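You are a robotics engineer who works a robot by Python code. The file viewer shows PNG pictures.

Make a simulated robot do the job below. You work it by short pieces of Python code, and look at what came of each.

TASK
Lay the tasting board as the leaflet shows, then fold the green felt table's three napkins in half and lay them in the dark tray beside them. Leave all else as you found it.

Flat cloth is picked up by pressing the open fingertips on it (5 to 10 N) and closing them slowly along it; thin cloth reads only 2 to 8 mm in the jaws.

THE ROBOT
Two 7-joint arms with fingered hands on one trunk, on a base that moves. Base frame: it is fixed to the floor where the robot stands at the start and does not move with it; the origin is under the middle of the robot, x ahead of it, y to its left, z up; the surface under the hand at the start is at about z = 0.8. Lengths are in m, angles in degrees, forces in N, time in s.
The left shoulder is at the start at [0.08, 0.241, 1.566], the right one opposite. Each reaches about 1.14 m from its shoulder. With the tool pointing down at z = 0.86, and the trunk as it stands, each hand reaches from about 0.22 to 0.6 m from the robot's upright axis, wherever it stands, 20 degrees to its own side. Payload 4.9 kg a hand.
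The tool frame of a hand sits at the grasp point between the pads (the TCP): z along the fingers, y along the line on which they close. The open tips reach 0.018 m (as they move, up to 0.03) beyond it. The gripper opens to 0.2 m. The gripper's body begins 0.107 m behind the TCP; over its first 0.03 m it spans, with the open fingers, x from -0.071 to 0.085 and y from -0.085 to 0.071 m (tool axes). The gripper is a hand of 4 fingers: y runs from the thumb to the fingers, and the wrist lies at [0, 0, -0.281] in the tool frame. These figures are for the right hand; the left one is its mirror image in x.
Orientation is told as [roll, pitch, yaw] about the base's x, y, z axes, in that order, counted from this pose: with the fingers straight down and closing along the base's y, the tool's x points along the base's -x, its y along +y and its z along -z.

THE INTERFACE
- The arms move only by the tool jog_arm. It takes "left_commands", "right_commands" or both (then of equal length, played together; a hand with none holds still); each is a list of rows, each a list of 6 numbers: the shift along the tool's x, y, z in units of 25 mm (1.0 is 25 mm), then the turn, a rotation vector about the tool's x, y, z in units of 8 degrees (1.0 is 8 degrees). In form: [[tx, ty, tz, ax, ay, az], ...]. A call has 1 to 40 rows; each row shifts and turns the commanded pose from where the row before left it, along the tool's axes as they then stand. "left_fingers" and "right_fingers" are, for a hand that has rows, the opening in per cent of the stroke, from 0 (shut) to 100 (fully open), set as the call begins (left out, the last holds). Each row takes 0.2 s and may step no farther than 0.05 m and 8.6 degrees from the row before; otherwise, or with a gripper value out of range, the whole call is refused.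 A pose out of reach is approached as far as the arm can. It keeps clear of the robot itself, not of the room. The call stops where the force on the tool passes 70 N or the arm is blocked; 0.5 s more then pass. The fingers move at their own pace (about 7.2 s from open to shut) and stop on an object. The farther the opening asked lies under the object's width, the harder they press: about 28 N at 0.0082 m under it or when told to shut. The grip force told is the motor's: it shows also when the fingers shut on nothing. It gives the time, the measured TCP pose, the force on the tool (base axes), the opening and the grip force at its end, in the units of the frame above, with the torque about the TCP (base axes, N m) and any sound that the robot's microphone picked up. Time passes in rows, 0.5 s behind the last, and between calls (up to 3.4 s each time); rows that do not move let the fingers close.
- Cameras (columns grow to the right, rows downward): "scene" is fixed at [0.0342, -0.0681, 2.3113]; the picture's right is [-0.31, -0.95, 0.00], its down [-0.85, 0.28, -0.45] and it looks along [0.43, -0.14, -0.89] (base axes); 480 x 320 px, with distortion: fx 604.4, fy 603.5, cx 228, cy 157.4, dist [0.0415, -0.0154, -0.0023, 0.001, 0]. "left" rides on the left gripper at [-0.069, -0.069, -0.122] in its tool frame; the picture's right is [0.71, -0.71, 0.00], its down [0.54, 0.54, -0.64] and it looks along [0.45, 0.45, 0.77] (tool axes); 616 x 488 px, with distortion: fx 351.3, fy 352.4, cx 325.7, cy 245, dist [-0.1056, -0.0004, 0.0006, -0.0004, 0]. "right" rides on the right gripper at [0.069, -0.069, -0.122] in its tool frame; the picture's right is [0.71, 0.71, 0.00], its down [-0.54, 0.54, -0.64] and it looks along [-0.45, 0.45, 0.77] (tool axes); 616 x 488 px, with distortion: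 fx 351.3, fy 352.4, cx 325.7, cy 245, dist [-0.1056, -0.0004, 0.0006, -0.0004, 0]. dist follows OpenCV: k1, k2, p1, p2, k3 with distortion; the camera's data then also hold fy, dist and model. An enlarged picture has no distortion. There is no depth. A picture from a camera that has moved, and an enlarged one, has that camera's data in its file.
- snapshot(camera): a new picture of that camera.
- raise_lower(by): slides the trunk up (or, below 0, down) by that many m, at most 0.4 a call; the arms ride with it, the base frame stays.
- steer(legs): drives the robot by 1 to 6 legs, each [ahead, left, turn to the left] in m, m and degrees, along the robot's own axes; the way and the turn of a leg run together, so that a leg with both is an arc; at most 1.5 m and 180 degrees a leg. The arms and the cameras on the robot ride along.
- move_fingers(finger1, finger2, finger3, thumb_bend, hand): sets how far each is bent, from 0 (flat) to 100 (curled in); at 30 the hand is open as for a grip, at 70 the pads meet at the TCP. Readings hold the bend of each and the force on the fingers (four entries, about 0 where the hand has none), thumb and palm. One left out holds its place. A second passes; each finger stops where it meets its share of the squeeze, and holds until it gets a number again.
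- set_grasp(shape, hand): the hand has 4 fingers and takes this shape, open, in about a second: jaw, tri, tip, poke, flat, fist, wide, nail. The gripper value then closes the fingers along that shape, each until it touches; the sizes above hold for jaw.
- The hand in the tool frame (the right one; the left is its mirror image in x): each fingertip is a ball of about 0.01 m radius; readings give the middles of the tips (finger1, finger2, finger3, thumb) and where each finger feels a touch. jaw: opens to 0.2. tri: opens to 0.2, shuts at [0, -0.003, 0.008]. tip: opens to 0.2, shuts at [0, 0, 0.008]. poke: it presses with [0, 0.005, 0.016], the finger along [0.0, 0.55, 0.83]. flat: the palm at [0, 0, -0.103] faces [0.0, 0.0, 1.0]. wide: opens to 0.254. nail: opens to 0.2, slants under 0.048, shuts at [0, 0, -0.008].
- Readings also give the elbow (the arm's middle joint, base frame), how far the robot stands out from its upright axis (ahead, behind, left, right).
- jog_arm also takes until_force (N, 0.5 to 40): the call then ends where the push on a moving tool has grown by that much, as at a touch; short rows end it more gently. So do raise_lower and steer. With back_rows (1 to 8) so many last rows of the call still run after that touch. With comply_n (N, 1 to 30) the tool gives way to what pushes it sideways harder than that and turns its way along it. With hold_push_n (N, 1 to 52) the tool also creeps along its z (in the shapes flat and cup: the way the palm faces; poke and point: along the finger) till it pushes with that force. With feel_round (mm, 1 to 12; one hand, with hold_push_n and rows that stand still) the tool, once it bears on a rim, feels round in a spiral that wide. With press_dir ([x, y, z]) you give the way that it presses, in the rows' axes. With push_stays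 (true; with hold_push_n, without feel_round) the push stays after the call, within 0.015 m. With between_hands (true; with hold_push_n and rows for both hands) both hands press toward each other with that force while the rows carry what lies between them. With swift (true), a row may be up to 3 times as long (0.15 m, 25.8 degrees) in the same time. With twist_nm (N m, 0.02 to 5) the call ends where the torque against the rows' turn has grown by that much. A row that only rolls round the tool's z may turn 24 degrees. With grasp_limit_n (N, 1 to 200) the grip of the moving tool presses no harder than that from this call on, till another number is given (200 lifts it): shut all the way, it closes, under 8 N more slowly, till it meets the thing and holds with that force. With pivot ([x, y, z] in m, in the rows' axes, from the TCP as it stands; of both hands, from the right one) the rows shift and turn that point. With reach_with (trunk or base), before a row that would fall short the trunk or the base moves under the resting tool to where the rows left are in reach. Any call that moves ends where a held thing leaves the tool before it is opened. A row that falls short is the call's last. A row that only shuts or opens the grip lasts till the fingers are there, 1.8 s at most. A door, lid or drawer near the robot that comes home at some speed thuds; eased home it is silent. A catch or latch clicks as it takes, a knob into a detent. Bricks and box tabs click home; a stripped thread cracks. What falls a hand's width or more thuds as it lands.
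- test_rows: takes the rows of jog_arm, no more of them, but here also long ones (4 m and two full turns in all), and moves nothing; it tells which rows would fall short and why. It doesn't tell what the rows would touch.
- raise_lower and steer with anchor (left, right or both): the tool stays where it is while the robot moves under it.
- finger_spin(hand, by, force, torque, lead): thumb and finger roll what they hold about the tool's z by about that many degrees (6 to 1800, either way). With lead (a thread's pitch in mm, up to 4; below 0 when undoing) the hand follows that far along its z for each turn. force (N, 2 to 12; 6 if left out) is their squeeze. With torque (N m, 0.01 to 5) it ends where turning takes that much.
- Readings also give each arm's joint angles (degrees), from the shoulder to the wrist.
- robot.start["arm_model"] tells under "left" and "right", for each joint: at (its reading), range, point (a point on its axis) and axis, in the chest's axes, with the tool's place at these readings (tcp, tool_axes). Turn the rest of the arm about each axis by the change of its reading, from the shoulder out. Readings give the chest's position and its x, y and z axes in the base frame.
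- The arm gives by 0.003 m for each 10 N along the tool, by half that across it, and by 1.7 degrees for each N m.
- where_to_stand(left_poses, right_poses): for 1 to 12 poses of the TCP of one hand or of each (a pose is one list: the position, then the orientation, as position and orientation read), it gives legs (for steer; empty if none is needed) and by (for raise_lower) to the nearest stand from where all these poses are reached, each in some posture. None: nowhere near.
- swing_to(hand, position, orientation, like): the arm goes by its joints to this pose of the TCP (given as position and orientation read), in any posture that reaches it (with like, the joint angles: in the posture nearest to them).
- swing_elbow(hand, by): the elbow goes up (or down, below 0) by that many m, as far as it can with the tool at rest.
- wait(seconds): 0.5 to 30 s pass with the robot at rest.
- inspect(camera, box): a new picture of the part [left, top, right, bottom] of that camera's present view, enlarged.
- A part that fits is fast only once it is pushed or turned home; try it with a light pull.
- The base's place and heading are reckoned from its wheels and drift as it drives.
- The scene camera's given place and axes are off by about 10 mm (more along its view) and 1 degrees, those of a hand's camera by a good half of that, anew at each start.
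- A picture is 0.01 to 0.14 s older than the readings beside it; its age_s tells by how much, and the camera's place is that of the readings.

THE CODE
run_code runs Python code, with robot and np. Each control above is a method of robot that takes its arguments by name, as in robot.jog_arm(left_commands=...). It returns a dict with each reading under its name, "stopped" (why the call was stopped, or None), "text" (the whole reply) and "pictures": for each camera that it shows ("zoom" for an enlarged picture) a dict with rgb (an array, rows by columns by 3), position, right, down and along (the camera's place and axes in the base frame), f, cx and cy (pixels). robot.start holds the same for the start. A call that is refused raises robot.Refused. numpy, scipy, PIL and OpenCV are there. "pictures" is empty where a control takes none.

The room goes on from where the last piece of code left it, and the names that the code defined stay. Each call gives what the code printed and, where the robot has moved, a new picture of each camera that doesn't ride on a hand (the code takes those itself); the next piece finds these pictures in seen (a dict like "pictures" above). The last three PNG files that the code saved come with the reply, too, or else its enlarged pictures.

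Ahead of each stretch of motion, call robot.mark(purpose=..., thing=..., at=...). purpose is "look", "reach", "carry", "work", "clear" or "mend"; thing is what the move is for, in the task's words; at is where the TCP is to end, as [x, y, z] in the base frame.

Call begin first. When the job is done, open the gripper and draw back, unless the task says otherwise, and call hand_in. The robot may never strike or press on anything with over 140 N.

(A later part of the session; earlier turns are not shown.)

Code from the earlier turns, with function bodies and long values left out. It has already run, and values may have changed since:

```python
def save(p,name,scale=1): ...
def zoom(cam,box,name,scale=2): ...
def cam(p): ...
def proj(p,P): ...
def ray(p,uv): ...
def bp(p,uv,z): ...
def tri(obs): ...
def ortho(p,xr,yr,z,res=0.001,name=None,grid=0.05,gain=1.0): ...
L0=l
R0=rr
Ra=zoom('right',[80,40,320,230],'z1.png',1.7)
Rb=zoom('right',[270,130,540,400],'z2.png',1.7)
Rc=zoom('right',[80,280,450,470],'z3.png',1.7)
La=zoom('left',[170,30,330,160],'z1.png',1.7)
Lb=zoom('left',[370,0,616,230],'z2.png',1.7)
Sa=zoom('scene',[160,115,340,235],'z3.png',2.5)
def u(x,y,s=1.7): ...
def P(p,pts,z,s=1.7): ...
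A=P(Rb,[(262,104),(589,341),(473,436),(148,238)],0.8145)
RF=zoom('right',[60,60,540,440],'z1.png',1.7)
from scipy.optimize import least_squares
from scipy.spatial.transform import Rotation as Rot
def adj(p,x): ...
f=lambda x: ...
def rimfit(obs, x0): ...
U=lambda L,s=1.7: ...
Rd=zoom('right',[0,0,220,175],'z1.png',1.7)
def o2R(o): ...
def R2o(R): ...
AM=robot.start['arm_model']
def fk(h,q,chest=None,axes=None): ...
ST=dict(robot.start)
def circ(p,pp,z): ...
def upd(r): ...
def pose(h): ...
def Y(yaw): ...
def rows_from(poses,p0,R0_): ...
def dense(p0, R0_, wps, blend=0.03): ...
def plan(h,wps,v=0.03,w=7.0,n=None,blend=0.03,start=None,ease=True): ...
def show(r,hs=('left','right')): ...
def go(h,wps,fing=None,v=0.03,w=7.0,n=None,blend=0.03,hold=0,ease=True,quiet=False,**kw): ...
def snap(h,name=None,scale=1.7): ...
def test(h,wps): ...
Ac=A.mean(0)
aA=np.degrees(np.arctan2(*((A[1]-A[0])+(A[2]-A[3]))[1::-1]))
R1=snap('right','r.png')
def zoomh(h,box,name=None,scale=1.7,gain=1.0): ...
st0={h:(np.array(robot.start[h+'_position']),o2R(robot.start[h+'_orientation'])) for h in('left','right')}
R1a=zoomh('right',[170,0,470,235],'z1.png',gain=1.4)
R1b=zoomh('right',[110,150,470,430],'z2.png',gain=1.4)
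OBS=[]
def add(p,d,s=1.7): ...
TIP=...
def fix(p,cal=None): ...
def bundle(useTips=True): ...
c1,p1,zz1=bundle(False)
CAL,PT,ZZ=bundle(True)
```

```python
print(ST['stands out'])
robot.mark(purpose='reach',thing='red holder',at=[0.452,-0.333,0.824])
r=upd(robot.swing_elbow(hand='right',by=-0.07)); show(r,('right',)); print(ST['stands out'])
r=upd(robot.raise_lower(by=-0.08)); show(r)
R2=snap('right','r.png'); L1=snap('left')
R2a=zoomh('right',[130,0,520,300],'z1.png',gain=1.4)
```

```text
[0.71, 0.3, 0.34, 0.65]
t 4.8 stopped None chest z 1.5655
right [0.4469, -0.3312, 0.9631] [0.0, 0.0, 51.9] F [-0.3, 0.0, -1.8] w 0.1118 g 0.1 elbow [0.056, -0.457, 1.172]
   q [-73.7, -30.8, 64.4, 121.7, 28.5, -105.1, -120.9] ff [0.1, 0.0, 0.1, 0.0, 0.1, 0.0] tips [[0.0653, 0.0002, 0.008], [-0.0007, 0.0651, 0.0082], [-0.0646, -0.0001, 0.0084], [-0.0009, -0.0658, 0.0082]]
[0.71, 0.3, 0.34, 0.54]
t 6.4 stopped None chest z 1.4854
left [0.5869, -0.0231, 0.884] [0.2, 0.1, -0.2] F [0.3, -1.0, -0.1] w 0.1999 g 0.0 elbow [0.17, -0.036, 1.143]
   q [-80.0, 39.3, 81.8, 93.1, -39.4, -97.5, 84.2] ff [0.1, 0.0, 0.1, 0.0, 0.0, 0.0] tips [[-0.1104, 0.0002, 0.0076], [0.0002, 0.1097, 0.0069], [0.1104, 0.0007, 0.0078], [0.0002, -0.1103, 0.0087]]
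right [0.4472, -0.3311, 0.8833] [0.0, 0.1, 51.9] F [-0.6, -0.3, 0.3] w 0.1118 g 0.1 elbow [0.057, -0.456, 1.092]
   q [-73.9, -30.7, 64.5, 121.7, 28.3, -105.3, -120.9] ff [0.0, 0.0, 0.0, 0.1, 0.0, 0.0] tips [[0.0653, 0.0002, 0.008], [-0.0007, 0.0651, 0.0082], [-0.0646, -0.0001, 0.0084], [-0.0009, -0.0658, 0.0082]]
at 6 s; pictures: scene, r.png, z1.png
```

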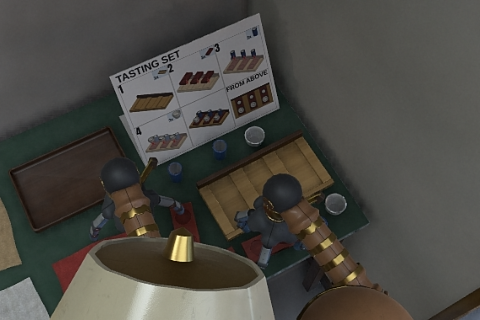

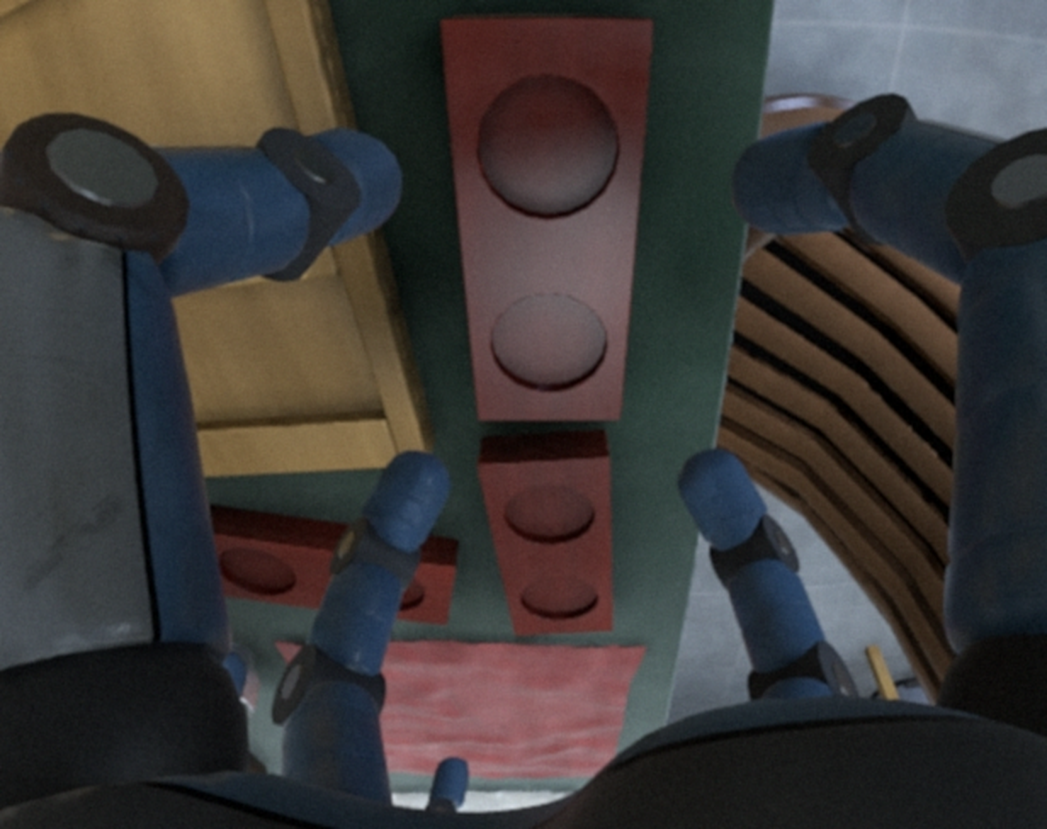

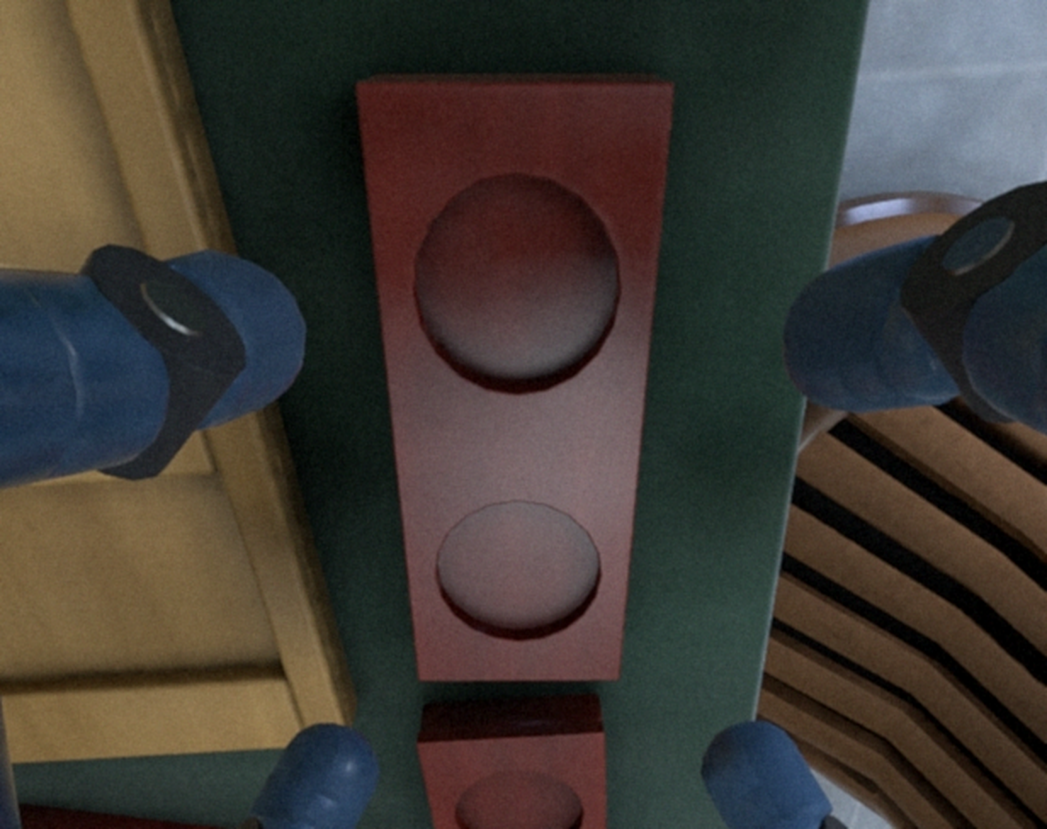

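```python
add(R2a,dict(hA0=(674,84),hA3=(356,83),hA1=(619,681),hA2=(418,681),hB3=(417,742),hB0=(604,732),tB3=(424,703),tB0=(599,695),bD1nl=(217,471),bLnr=(286,678)))
add(R2,dict(hB2=(514,635),hB1=(612,629),hC2=(447,624),hC3=(457,565),tC3=(458,540),tN0=(274,642),tN1=(645,647)))
CAL,PT,ZZ=bundle(True)
for k in PT: print(k,PT[k])
L1a=zoomh('left',[330,0,616,230],'z1.png',gain=1.4)
S1=zoomh('scene',[80,150,200,260],'z2.png',2.5,gain=1.5)
save(L1,'l.png',1.7)
```

```text
rms 0.8429387063598487 max 3.9919420233317933
L [ 0.0077 -0.0082 -0.0055  0.0005 -0.0048  0.0004] R [ 0.0012  0.0049  0.0007 -0.0083  0.004   0.0012] S [ 0.0087  0.0215 -0.0007 -0.0035 -0.0148  0.0021] z [0.8182 0.8179 0.8009 0.827  0.0102]
bD1fl [ 0.6668 -0.2901  0.8179]
bD1fr [ 0.6752 -0.3294  0.8179]
bD1nl [ 0.524  -0.3186  0.8179]
bD1nr [ 0.5316 -0.3581  0.8179]
bD2fl [ 0.6871 -0.3923  0.8179]
bD2fr [ 0.6953 -0.4317  0.8179]
bD2nl [ 0.5449 -0.4213  0.8179]
bD2nr [ 0.5516 -0.4605  0.8179]
bLfl [ 0.6521 -0.2002  0.8179]
bLfr [ 0.6547 -0.2268  0.8179]
bLnl [ 0.5059 -0.2282  0.8179]
bLnr [ 0.5109 -0.2553  0.8179]
bRnl [ 0.5639 -0.5233  0.8179]
bRnr [ 0.5689 -0.5503  0.8179]
hA0 [ 0.4321 -0.406   0.8182]
hA1 [ 0.4156 -0.2657  0.8182]
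hA2 [ 0.4727 -0.2585  0.8182]
hA3 [ 0.4896 -0.3992  0.8182]
hB0 [ 0.4161 -0.245   0.8182]
hB1 [ 0.3891 -0.1064  0.8182]
hB2 [ 0.4452 -0.0949  0.8182]
hB3 [ 0.4722 -0.2335  0.8182]
hC0 [ 0.622  -0.1693  0.8182]
hC1 [ 0.6272 -0.1116  0.8182]
hC2 [ 0.4857 -0.1006  0.8182]
hC3 [ 0.4808 -0.1596  0.8182]
tB0 [ 0.4163 -0.2441  0.8009]
tB3 [ 0.4716 -0.2332  0.8009]
tC0 [ 0.6212 -0.1688  0.8009]
tC3 [ 0.4817 -0.158   0.8009]
tN0 [ 0.6067 -0.0309  0.8009]
tN1 [ 0.3559 -0.0584  0.8009]
tN2 [0.3249 0.1882 0.8009]
at 6 s; pictures: z1.png, z2.png, l.png
```

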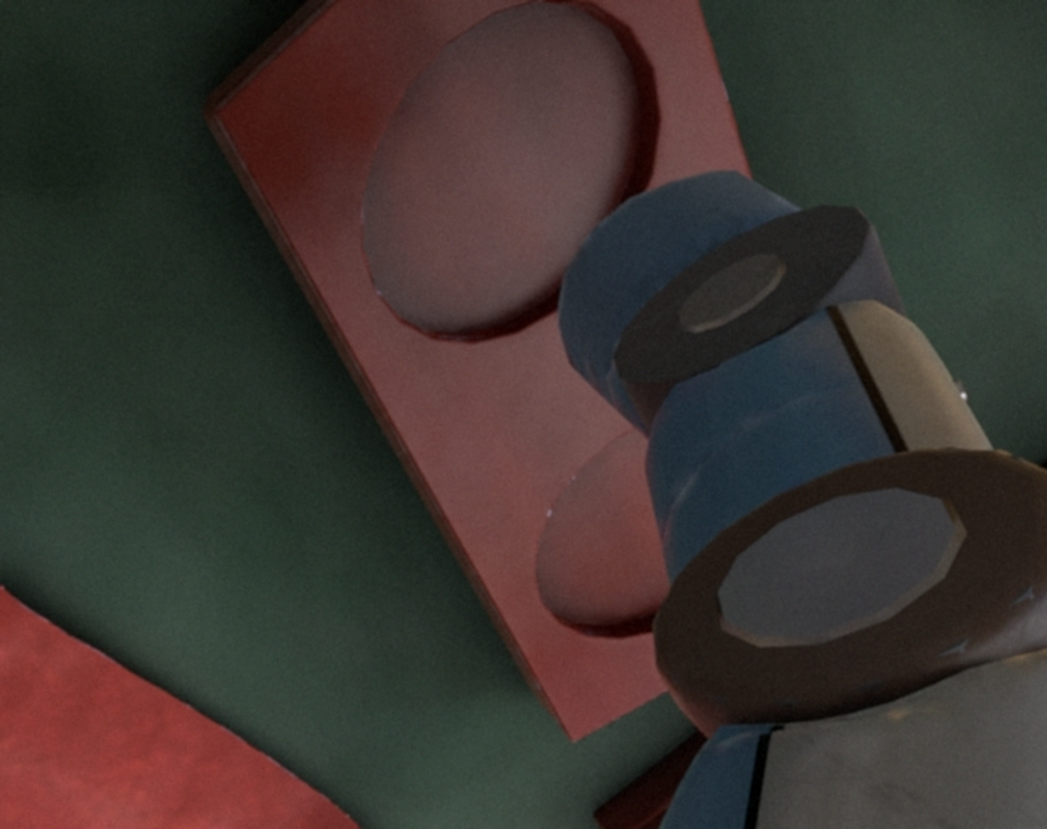

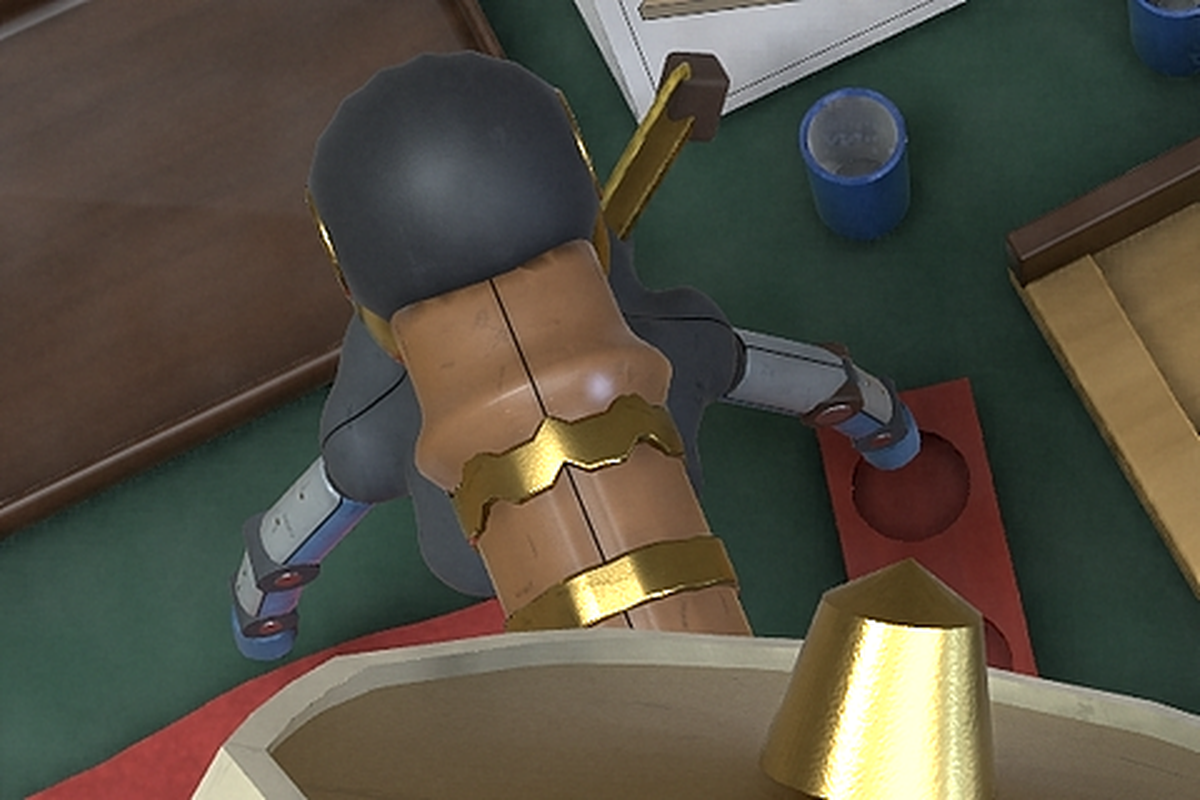

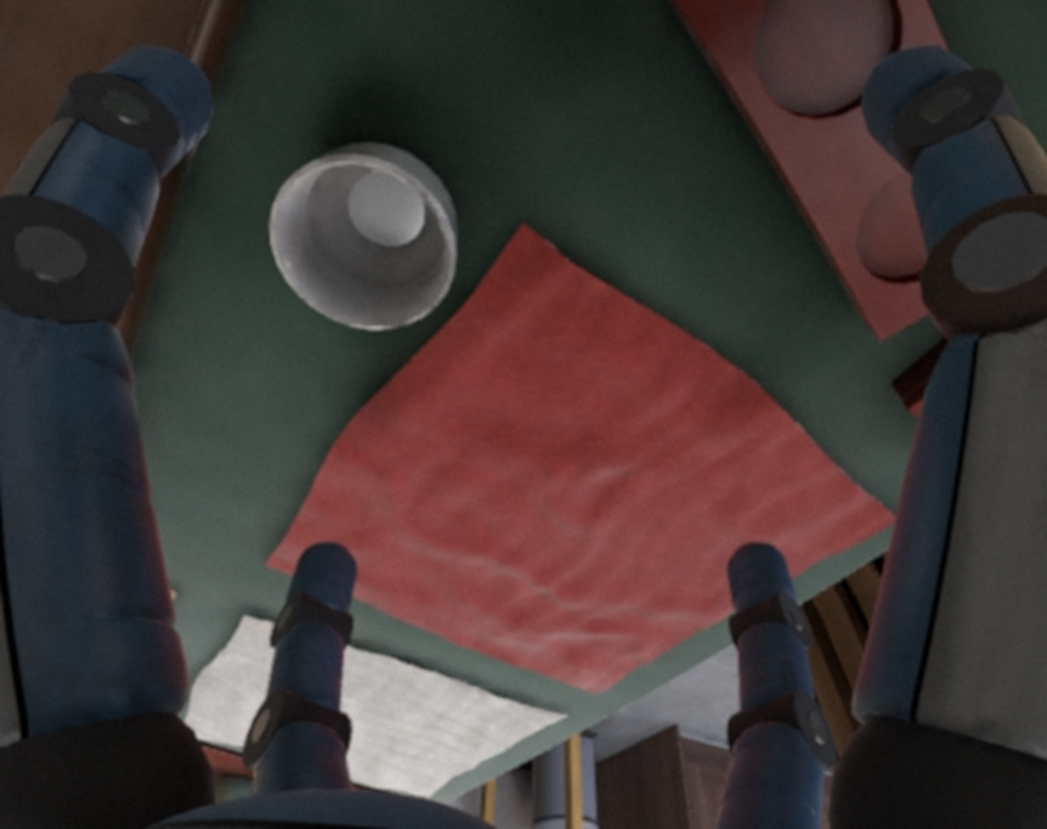

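```python
add(L1a,dict(hC1=(212,114),hC2=(574,742)))
add(L1,dict(tN0=(524,224),tN2=(599,692)))
add(S1,dict(hC0=(969,378),bLfr=(1089,255)),2.5)
CAL,PT,ZZ=bundle(True)
def toolray(p,uv):
    c,v=ray(fix(p),uv); t,R=p['tcp']; return R.T@(c-t), v@R
c,v=toolray(R2,U([(417,483),(376,550),(335,686)])); print(c+v*(-c[1]/v[:,1])[:,None])
c,v=toolray(R2,U([(712,481),(752,550),(798,683)])); print(c+v*(-c[0]/v[:,0])[:,None])
def rect(n):
    Q=np.array([PT['h%s%d'%(n,i)] for i in range(4)]); return Q
Q=rect('A'); Ac=Q.mean(0); aA=np.degrees(np.arctan2(*((Q[1]-Q[0])+(Q[2]-Q[3]))[1::-1])); print(Ac,aA)
ZT=0.801
r=go('right',[([Ac[0]-0.001,Ac[1],0.845],Y(aA-45)),([Ac[0]-0.001,Ac[1],0.822],Y(aA-45))],fing=51,v=0.012,until_force=8)
R3=snap('right','r.png')
```

```text
rms 0.8538451844727494 max 4.008620938553813
L [ 0.0112 -0.0047 -0.0071 -0.0006 -0.0033  0.0012] R [ 0.0016  0.0051  0.0008 -0.0083  0.0041  0.0011] S [ 0.0096  0.0209 -0.0009 -0.0043 -0.0161  0.0022] z [0.818  0.8177 0.8008 0.827  0.0102]
[[-0.0655  0.      0.0084]
 [-0.0819  0.     -0.0088]
 [-0.0852  0.     -0.0511]]
[[ 0.      0.0651  0.0086]
 [ 0.      0.0797 -0.0105]
 [ 0.      0.0843 -0.0512]]
[ 0.4525 -0.3324  0.818 ] 96.78315775926683
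t 9.5 stopped None chest z 1.4854
right [0.4512, -0.333, 0.822] [0.0, 0.1, 51.9] F [-1.2, 1.4, -0.3] w 0.1028 g 0.0 elbow [0.053, -0.453, 1.091]
   q [-73.0, -30.8, 60.5, 114.2, 26.4, -97.1, -122.1] ff [0.0, 0.0, 0.3, 0.0, 0.0, 0.0] tips [[0.0607, -0.0008, 0.0079], [0.0006, 0.0609, 0.0074], [-0.0616, -0.0003, 0.0081], [0.0009, -0.0605, 0.008]]
  + right joints allow a turn about the tool's z of [320.0, -80.0]
at 9 s; pictures: scene, r.png
```

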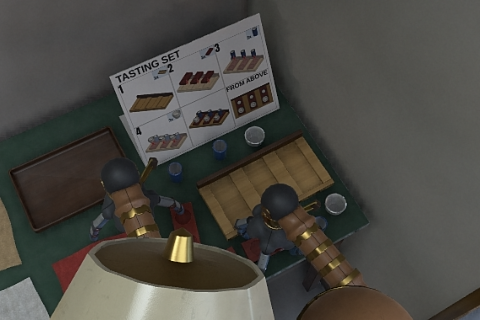

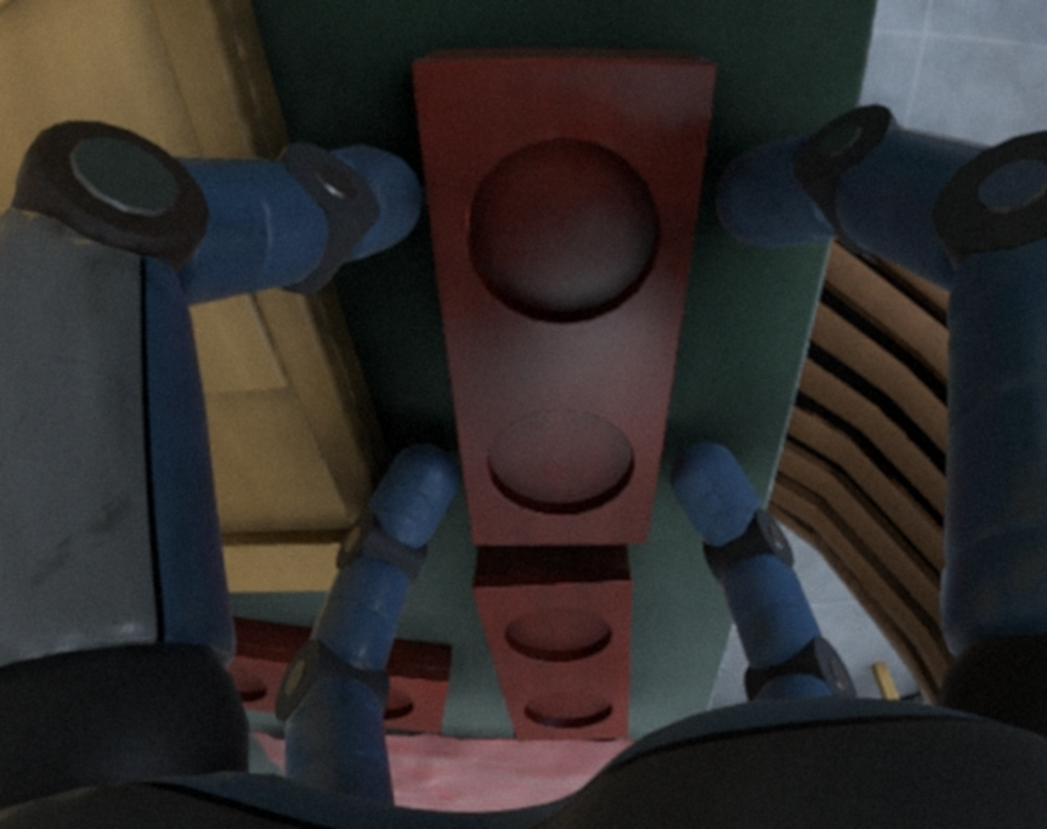

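```python
add(R3,dict(hA0=(717,66),hA3=(413,60),hA1=(646,544),hA2=(471,543),hB3=(473,586),hB0=(632,582)))
CAL,PT,ZZ=bundle(True); print(rect('A'))
r=go('right',None,fing=30,hold=5,grasp_limit_n=12)
R4=snap('right','r.png')
```

```text
rms 0.8649028994387941 max 4.16300828675803
L [ 0.0112 -0.0047 -0.0068 -0.0006 -0.0034  0.0014] R [ 0.0019  0.0057  0.0011 -0.0084  0.0041  0.0011] S [ 0.0097  0.0212 -0.0011 -0.0039 -0.0162  0.0021] z [0.8178 0.8175 0.8006 0.827  0.0102]
[[ 0.432  -0.4061  0.8178]
 [ 0.4155 -0.2656  0.8178]
 [ 0.4729 -0.2585  0.8178]
 [ 0.4895 -0.3994  0.8178]]
t 11.6 stopped None chest z 1.4854
right [0.4515, -0.3328, 0.8211] [0.0, 0.2, 51.9] F [0.0, 1.2, -0.4] w 0.0816 g 12.2 elbow [0.053, -0.453, 1.091]
   q [-73.1, -30.7, 60.5, 114.1, 26.3, -97.0, -122.0] ff [12.5, 9.9, 9.4, 0.0, 12.9, 0.1] tips [[0.0498, 0.0025, 0.0068], [0.0029, 0.0495, 0.0072], [-0.0474, -0.0016, 0.0071], [-0.0002, -0.0487, 0.0082]]
  + left_mean force [0.3, -0.96, -0.05]
  + right_mean force [-0.35, 1.3, -0.28]
  + right_touch [[0.0445, -0.0017, 0.0069], [-0.0028, 0.0439, 0.0083], [-0.0431, 0.0025, 0.0064], [0.0051, -0.044, 0.0084]]
  + right joints allow a turn about the tool's z of [320.0, -80.0]
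at 12 s; pictures: scene, r.png
```

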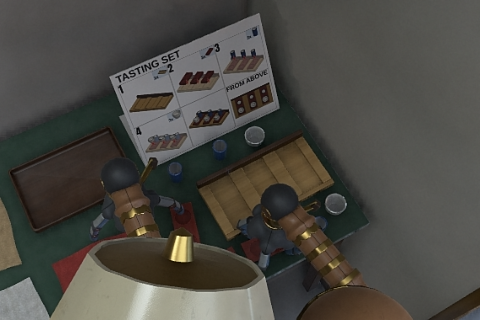

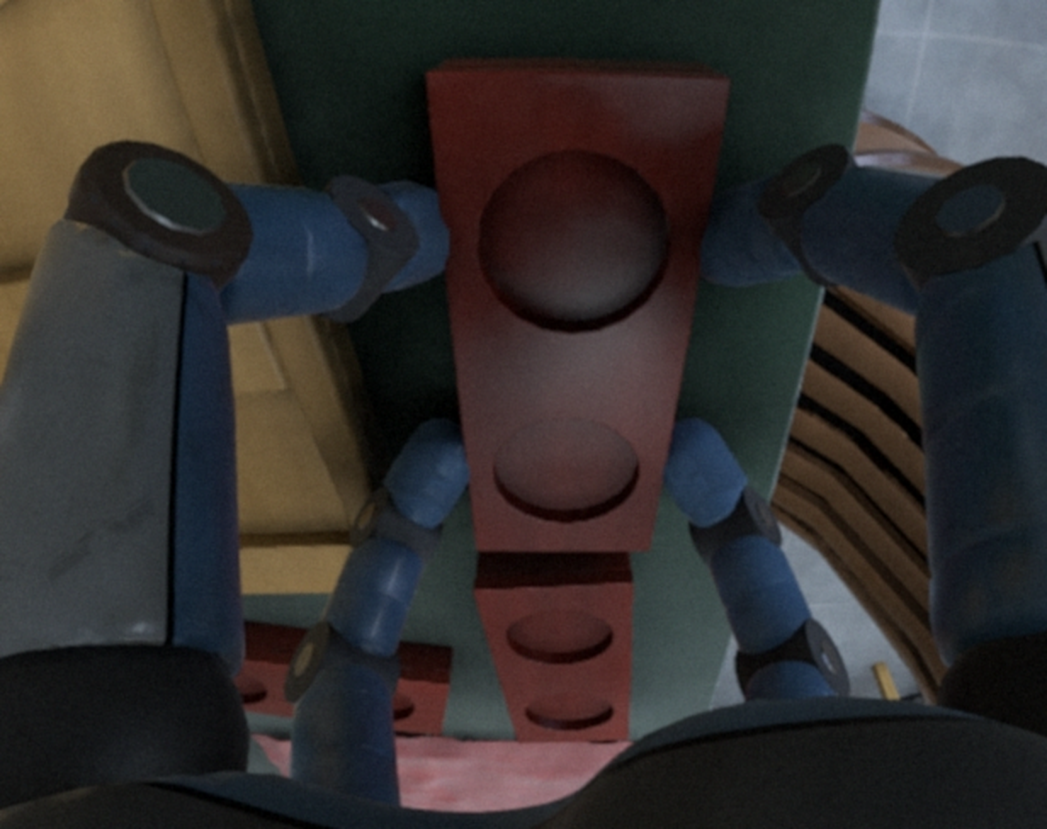

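```python
def boardfit():
    # local: a along pocket (away), b to the left
    def loc(L,W,p): return dict(bD1fl=(L/2,p-W/2),bD1nl=(-L/2,p-W/2),bD1fr=(L/2,W/2),bD1nr=(-L/2,W/2),bD2fl=(L/2,-W/2),bD2nl=(-L/2,-W/2),bD2fr=(L/2,-p+W/2),bD2nr=(-L/2,-p+W/2),bLfr=(L/2,p+W/2),bLnr=(-L/2,p+W/2),bRnl=(-L/2,-p-W/2),bRfl=(L/2,-p-W/2))
    def f(x):
        c,s=np.cos(x[2]),np.sin(x[2]); return np.ravel([x[:2]+np.array([c*a-s*b,s*a+c*b])-PT[k][:2] for k,(a,b) in loc(*x[3:]).items() if k in PT])
    s=least_squares(f,[0.61,-0.375,0.2,0.148,0.065,0.105]); x=s.x; print('board',x[:2],np.degrees(x[2]),x[3:],'max',np.abs(s.fun).max()); return x
BD=boardfit()
def bpt(a,b): 
    c,s=np.cos(BD[2]),np.sin(BD[2]); return BD[:2]+np.array([c*a-s*b,s*a+c*b])
def held(p,pts,z,s=1.7):
    Q=P(fix(p),pts,z,s); t,R=p['tcp']; return (Q-t)@R
Hq=held(R4,[(729,79),(651,551),(477,551),(426,72)],0.8178); print(Hq,Hq.mean(0),np.linalg.norm(Hq-np.roll(Hq,1,0),axis=1))
tb=np.degrees(BD[2]); pc=bpt(0,-BD[5]); print(pc)
robot.mark(purpose='carry',thing='red holder',at=[float(pc[0]),float(pc[1]),0.834])
p,R=pose('right')
r=go('right',[([p[0],p[1],0.885],R),([pc[0]-0.01,pc[1],0.885],Y(tb-45))],v=0.022,w=6.5)
R5=snap('right','r.png'); print(ST['stands out'])
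```

```text
board [ 0.6096 -0.3753] 11.214870608801855 [0.1462 0.0645 0.1046] max 0.0007855266338402389
[[ 0.0694 -0.0267  0.0035]
 [-0.0318  0.0729  0.0032]
 [-0.0727  0.0312  0.003 ]
 [ 0.0294 -0.0682  0.0034]] [-0.0014  0.0023  0.0033] [0.0576 0.1419 0.0584 0.1425]
[ 0.6299 -0.4778]
t 15.9 stopped None chest z 1.4858
right [0.6194, -0.4782, 0.8853] [0.1, -0.2, -33.9] F [-1.2, 0.9, -0.9] w 0.0816 g 11.7 elbow [0.202, -0.525, 1.16]
   q [-105.7, -42.5, 97.4, 90.8, 42.1, -95.2, -45.4] ff [13.7, 12.4, 12.0, 0.0, 14.0, 0.0] tips [[0.0496, 0.0022, 0.0072], [0.0029, 0.0495, 0.0072], [-0.0488, -0.0011, 0.0064], [-0.0002, -0.0487, 0.0082]]
  + right_touch [[0.0448, -0.0032, 0.0071], [-0.0034, 0.0436, 0.008], [-0.0438, 0.0025, 0.0071], [0.0048, -0.0442, 0.0079]]
  + right joints allow a turn about the tool's z of [220.0, -130.0]
[0.71, 0.3, 0.34, 0.61]
at 16 s; pictures: scene, r.png
```

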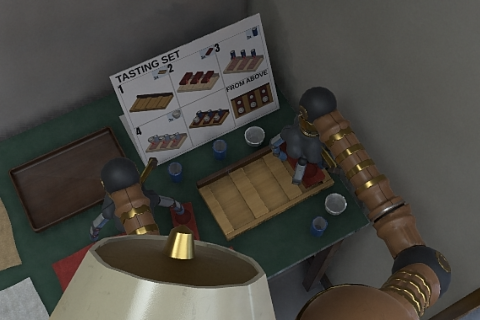

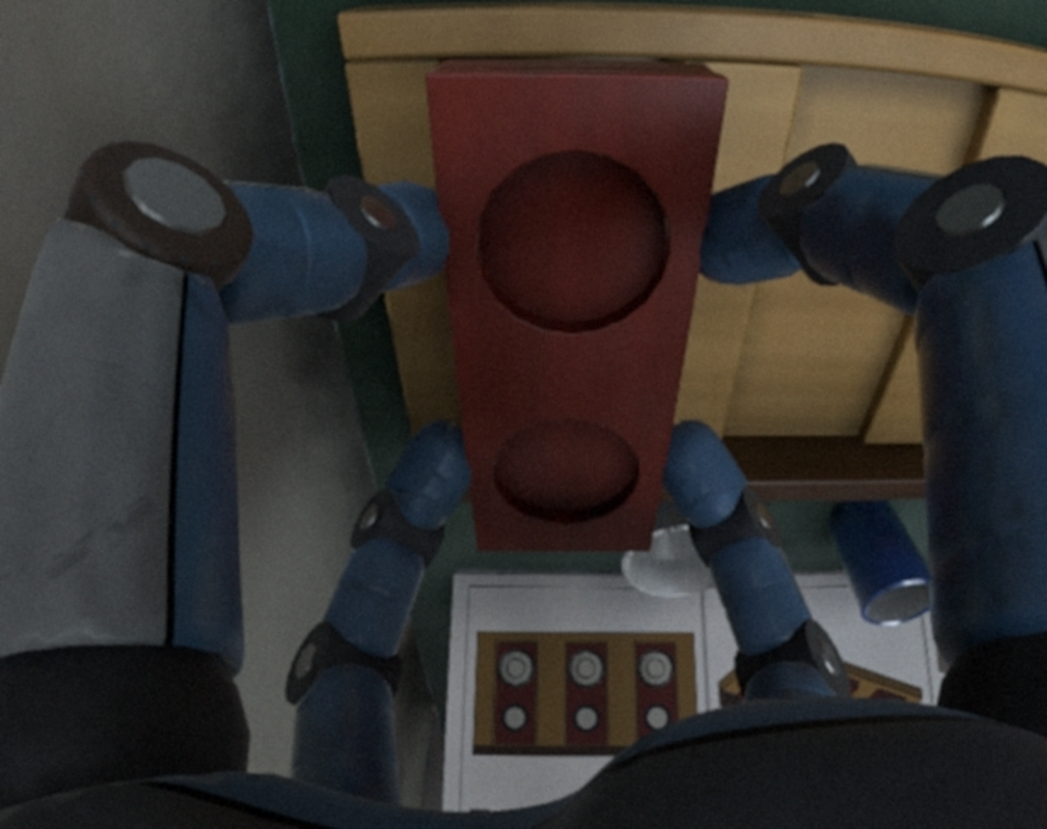

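```python
R5a=zoomh('right',[170,0,440,200],'z1.png',gain=1.6)
R5b=zoomh('right',[340,0,616,200],'z2.png',gain=1.6)
R5c=zoomh('right',[330,200,580,400],'z3.png',gain=2.0)
```

```text
at 16 s; pictures: z1.png, z2.png, z3.png
```

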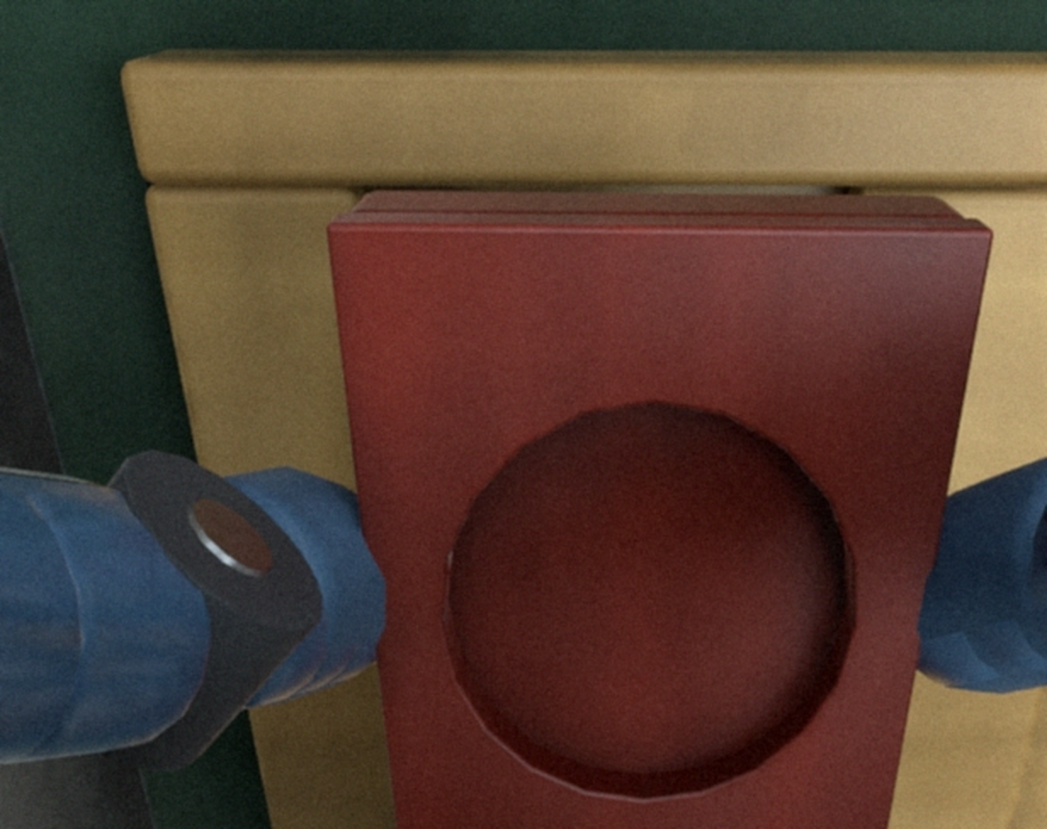

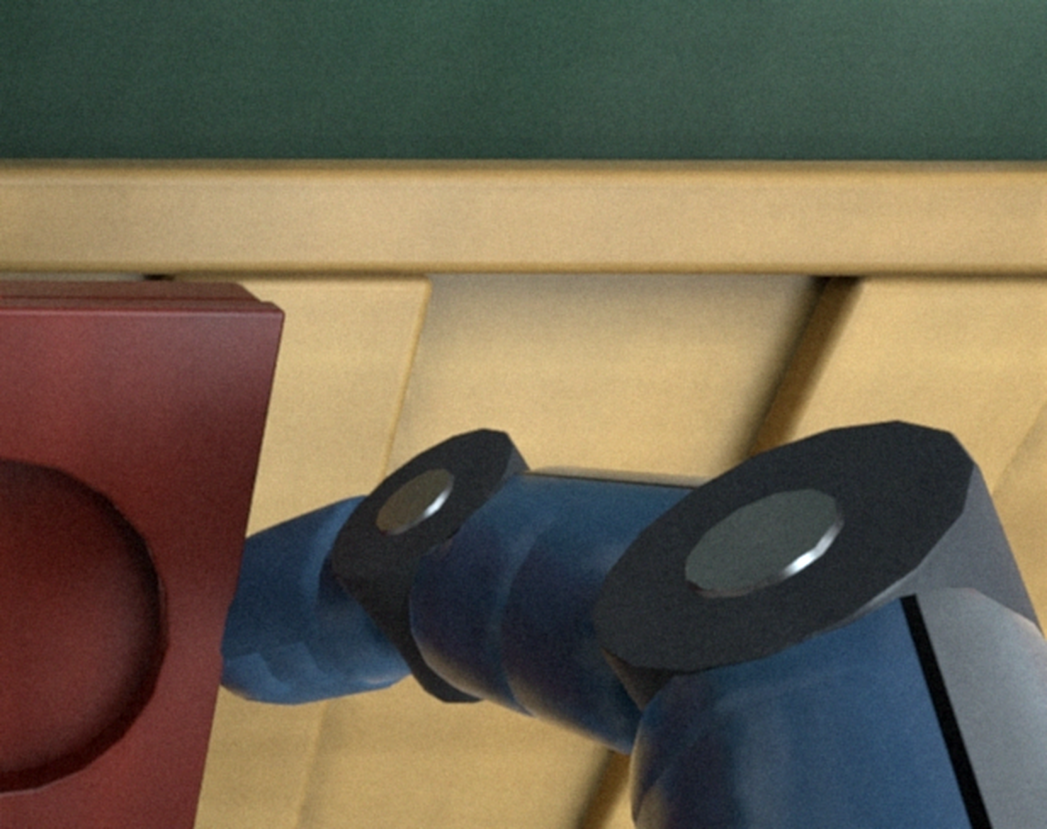

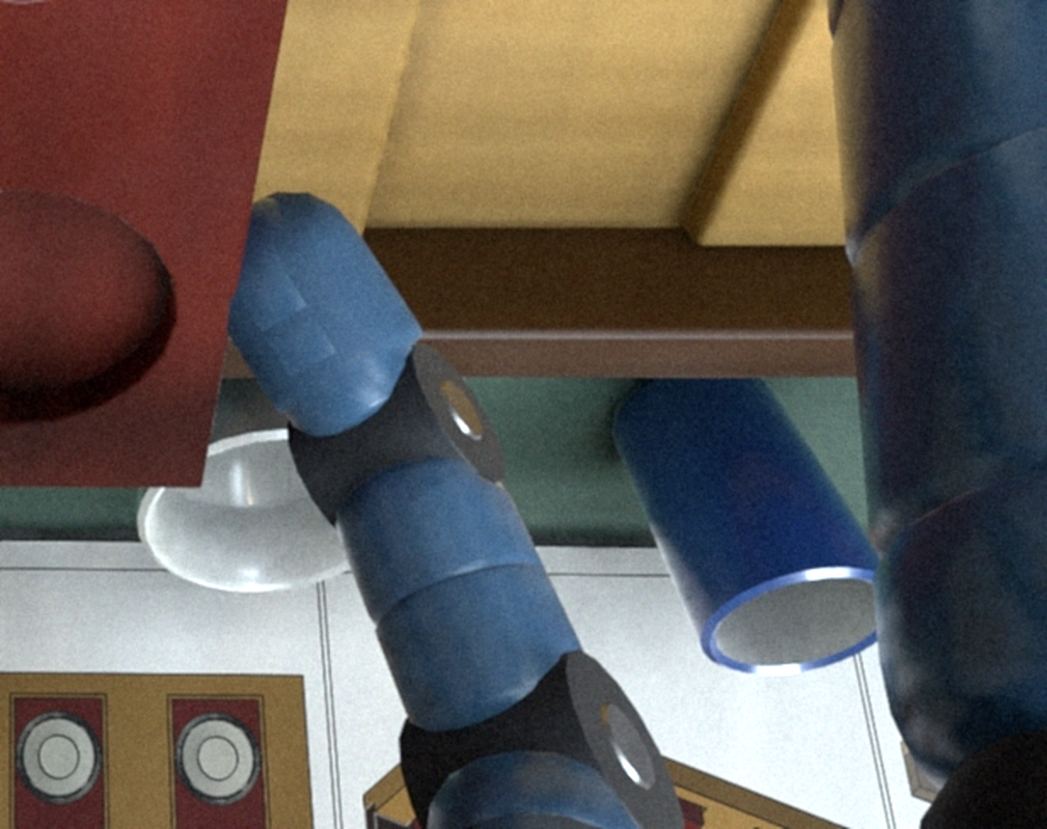

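```python
add(R5a,dict(bRnr=(146,186),bRnl=(358,186),bD2nr=(860,188)))
add(R5b,dict(bD2nl=(431,275),bD1nr=(861,277)))
add(R5c,dict(bD1fr=(699,246)))
CAL,PT,ZZ=bundle(True); BD=boardfit(); tb=np.degrees(BD[2])
def bloc(Q):
    c,s=np.cos(BD[2]),np.sin(BD[2]); d=np.atleast_2d(Q)[:,:2]-BD[:2]; return np.c_[c*d[:,0]+s*d[:,1],-s*d[:,0]+c*d[:,1]]
print(bloc(P(fix(R5a),[(358,186),(860,188)],ZZ[1])),bloc(P(fix(R5b),[(431,275),(861,277)],ZZ[1])),bloc(P(fix(R5c),[(699,246)],ZZ[1])))
for d in (0.004,0.005,0.006): print(d,bloc(P(fix(R5c),[(682,228)],ZZ[1]-d)),bloc(P(fix(R5b),[(820,277)],ZZ[1]-d)))
p,R=pose('right')
Hq=held(R5,[(727,79),(650,551),(477,551),(427,73)],p[2]-0.0033); print(Hq,Hq.mean(0),np.linalg.norm(Hq-np.roll(Hq,1,0),axis=1))
print(bloc(p+Hq@R.T), bloc(P(fix(R5a),[(993,232),(327,227)],p[2]-0.0033)))
```

```text
rms 0.8640640344134923 max 3.580860198054179
L [ 0.0119 -0.0043 -0.0082 -0.0012 -0.0023  0.0007] R [ 0.0016  0.0041  0.0001 -0.0081  0.0038  0.0009] S [ 0.0114  0.0198  0.0007 -0.0078 -0.0186  0.0071] z [0.818  0.8177 0.8008 0.827  0.0102]
board [ 0.6103 -0.375 ] 11.266644592043706 [0.1468 0.0647 0.1048] max 0.0006152200469469182
[[-0.0739 -0.1371]
 [-0.0735 -0.0723]] [[-0.0733 -0.033 ]
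 [-0.0728  0.0325]] [[0.075  0.0324]]
0.004 [[0.0739 0.0304]] [[-0.0723  0.0291]]
0.005 [[0.0748 0.0311]] [[-0.0721  0.0298]]
0.006 [[0.0757 0.0318]] [[-0.072   0.0305]]
[[ 0.07   -0.0266  0.003 ]
 [-0.0317  0.0743  0.0035]
 [-0.0729  0.0327  0.0036]
 [ 0.0303 -0.0675  0.0031]] [-0.0011  0.0032  0.0033] [0.057  0.1433 0.0586 0.1438]
[[-0.0795 -0.072 ]
 [ 0.0638 -0.0731]
 [ 0.0633 -0.1316]
 [-0.0804 -0.1291]] [[-0.0793 -0.0716]
 [-0.0799 -0.1293]]
at 16 s; pictures: none, as the robot has not moved
```

```python
def dvec(da,db):
    c,s=np.cos(BD[2]),np.sin(BD[2]); return np.array([c*da-s*db,s*da+c*db,0])
p,R=pose('right'); q=p+dvec(0.0085,-0.0032); yw=ST['right_orientation'][2]+0.7
r=go('right',[([q[0],q[1],0.856],Y(yw)),([q[0],q[1],0.8358],Y(yw))],v=0.008,blend=0.008,until_force=6)
R6=snap('right','r.png'); print(q)
R6a=zoomh('right',[200,0,480,220],'z1.png',gain=1.6)
```

```text
t 17.2 stopped None chest z 1.4864
right [0.624, -0.479, 0.8696] [0.1, -0.1, -33.3] F [-1.1, -0.2, -0.6] w 0.0816 g 12.0 elbow [0.212, -0.549, 1.188]
   q [-106.1, -48.1, 90.4, 88.2, 47.8, -88.8, -42.2] ff [13.7, 12.4, 11.9, 0.0, 14.1, 0.1] tips [[0.0496, 0.0022, 0.0072], [0.0029, 0.0495, 0.0072], [-0.0488, -0.0011, 0.0064], [-0.0002, -0.0487, 0.0082]]
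  + right_touch [[0.0448, -0.0032, 0.0071], [-0.0034, 0.0432, 0.0069], [-0.0443, 0.003, 0.0078], [0.0046, -0.0436, 0.0082]]
  + right hand out of reach, approached as far as the arm can row 4 (row 4: joint 1 at its end (1 is at the shoulder); short by 0.006 m and 0.0 degrees)
  + right joints allow a turn about the tool's z of [210.0, -130.0]
[ 0.6284 -0.4797  0.8853]
at 17 s; pictures: scene, r.png, z1.png
```

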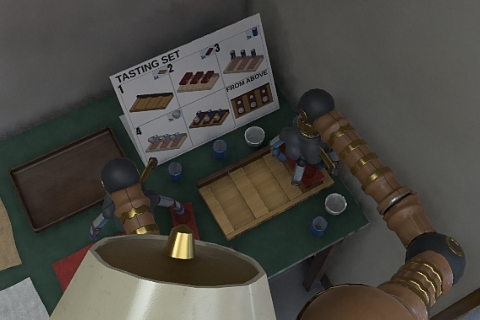

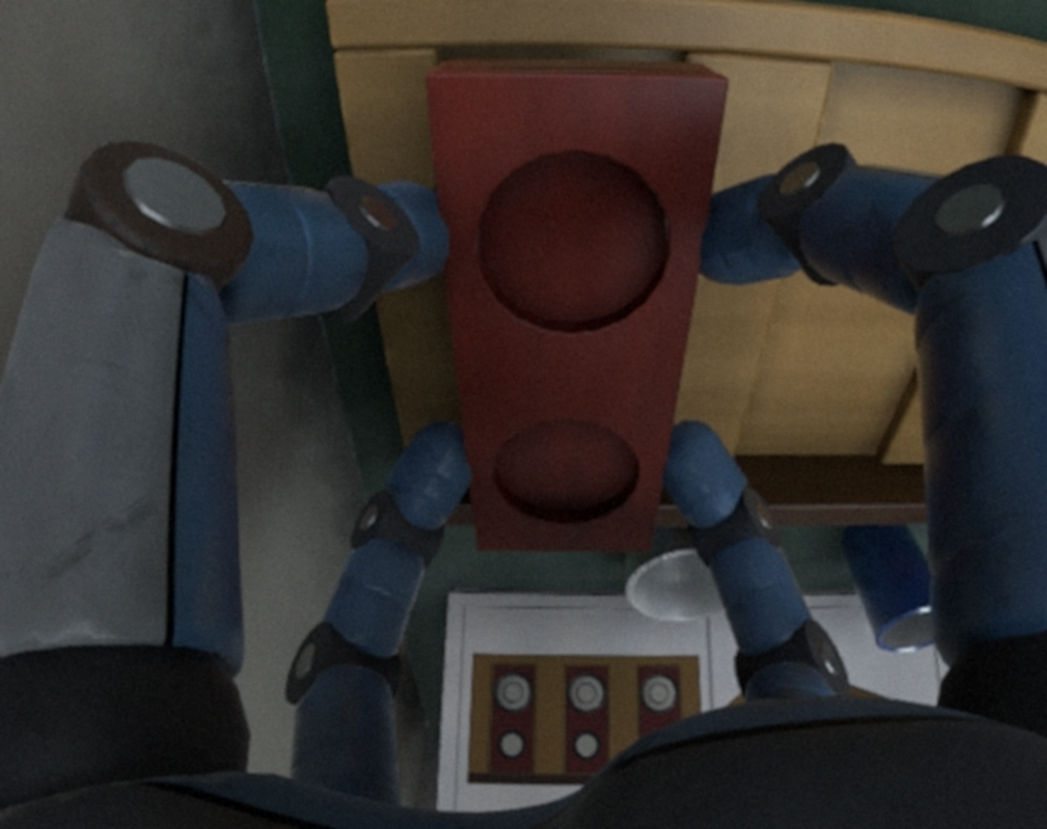

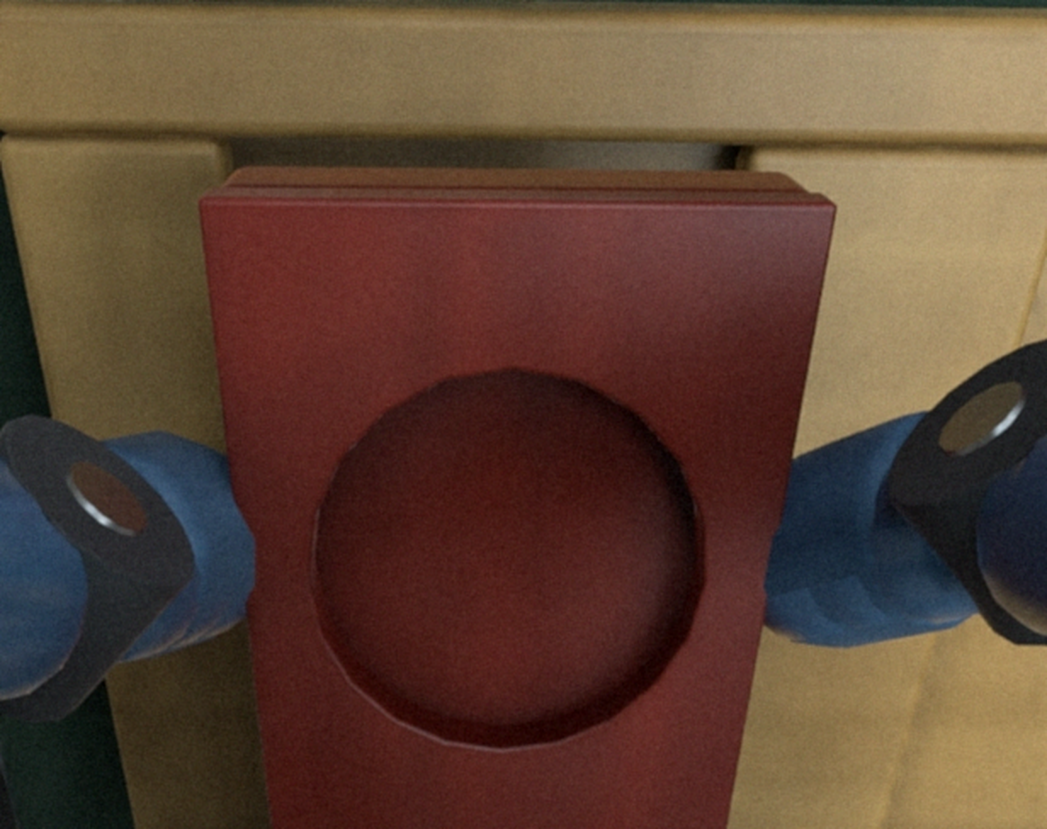

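```python
def ik(h,p,R,q0,fixed=None,chest=None,axes=None,wq=1e-4):
    lo=np.array(AM[h]['range'])[:,0]+1; hi=np.array(AM[h]['range'])[:,1]-1
    def f(q):
        a,B_,ps=fk(h,q,chest,axes); r=list((a-p)*1000)+list(np.degrees(Rot.from_matrix(B_@R.T).as_rotvec())*3)+list((q-q0)*wq*10)
        if fixed: r+=[(q[i]-v) for i,v in fixed.items()]
        return r
    s=least_squares(f,np.clip(q0,lo+.01,hi-.01),bounds=(lo,hi)); a,B_,ps=fk(h,s.x,chest,axes)
    return np.round(s.x,1),round(float(np.linalg.norm(a-p)),4),ps[3]
e2=np.array([-0.1788,0.9839,0])
q0=np.array(ST['right_joint angles']); print(fk('right',q0)[0],ST['right_position'],ST['stands out'])
for dz in (0,-0.034,-0.06):
  for z in (0.8696,0.8358):
    o=ik('right',np.array([0.6284,-0.4797,z]),Y(-33.2),q0,{0:-105},chest=np.array(ST['chest position'])+[0,0,dz]); print(dz,z,o,o[2]@e2)
print(test('right',[([0.6284,-0.4797,0.868],Y(-33.2))]))
print(test('right',[([0.6284,-0.4797,0.856],Y(-33.2)),([0.6284,-0.4797,0.836],Y(-33.2))]))
```

```text
[ 0.6218 -0.4771  0.8724] [0.624, -0.479, 0.8696] [0.71, 0.3, 0.34, 0.64]
0 0.8696 (array([-106. ,  -48.5,   90. ,   87.5,   48.4,  -87.1,  -42.6]), 0.0022, array([ 0.2135, -0.5518,  1.19  ])) -0.5811032415470432
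0 0.8358 (array([-106. ,  -45.7,   90. ,   84.4,   45.7,  -84.3,  -44.8]), 0.0033, array([ 0.2094, -0.5376,  1.174 ])) -0.5663479687768478
-0.034 0.8696 (array([-106. ,  -51.6,   90. ,   90.5,   51.5,  -89.4,  -40.4]), 0.0015, array([ 0.2177, -0.5665,  1.1742])) -0.5962671377985026
-0.034 0.8358 (array([-106. ,  -48.6,   90. ,   87.5,   48.5,  -87.1,  -42.6]), 0.0022, array([ 0.2135, -0.5519,  1.1561])) -0.5811920468766176
-0.06 0.8696 (array([-106. ,  -54.1,   90. ,   92.7,   54. ,  -90.9,  -38.6]), 0.0012, array([ 0.221 , -0.5778,  1.1637])) -0.6080000421863001
-0.06 0.8358 (array([-106. ,  -50.9,   90. ,   89.8,   50.8,  -88.9,  -40.9]), 0.0017, array([ 0.2168, -0.5631,  1.1438])) -0.5927657851088295
right hand would fall short: row 1 (row 1: joint 1 at its end (1 is at the shoulder); short by 0.005 m and 0.0 degrees; another posture of the arm reaches the last pose; with reach_with the robot looks for a place from which the rows are in reach)
right fingertips at the last pose, as now bent (base frame): [[0.588, -0.451, 0.862], [0.654, -0.438, 0.862], [0.669, -0.508, 0.862], [0.601, -0.521, 0.861]]
right hand would fall short: row 1, 2 (row 1: joint 1 at its end (1 is at the shoulder); short by 0.013 m and 0.0 degrees; another posture of the arm reaches the last pose; with reach_with the robot looks for a place from which the rows are in reach)
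right fingertips at the last pose, as now bent (base frame): [[0.588, -0.451, 0.83], [0.654, -0.438, 0.83], [0.669, -0.507, 0.83], [0.601, -0.521, 0.829]]
at 17 s; pictures: scene
```

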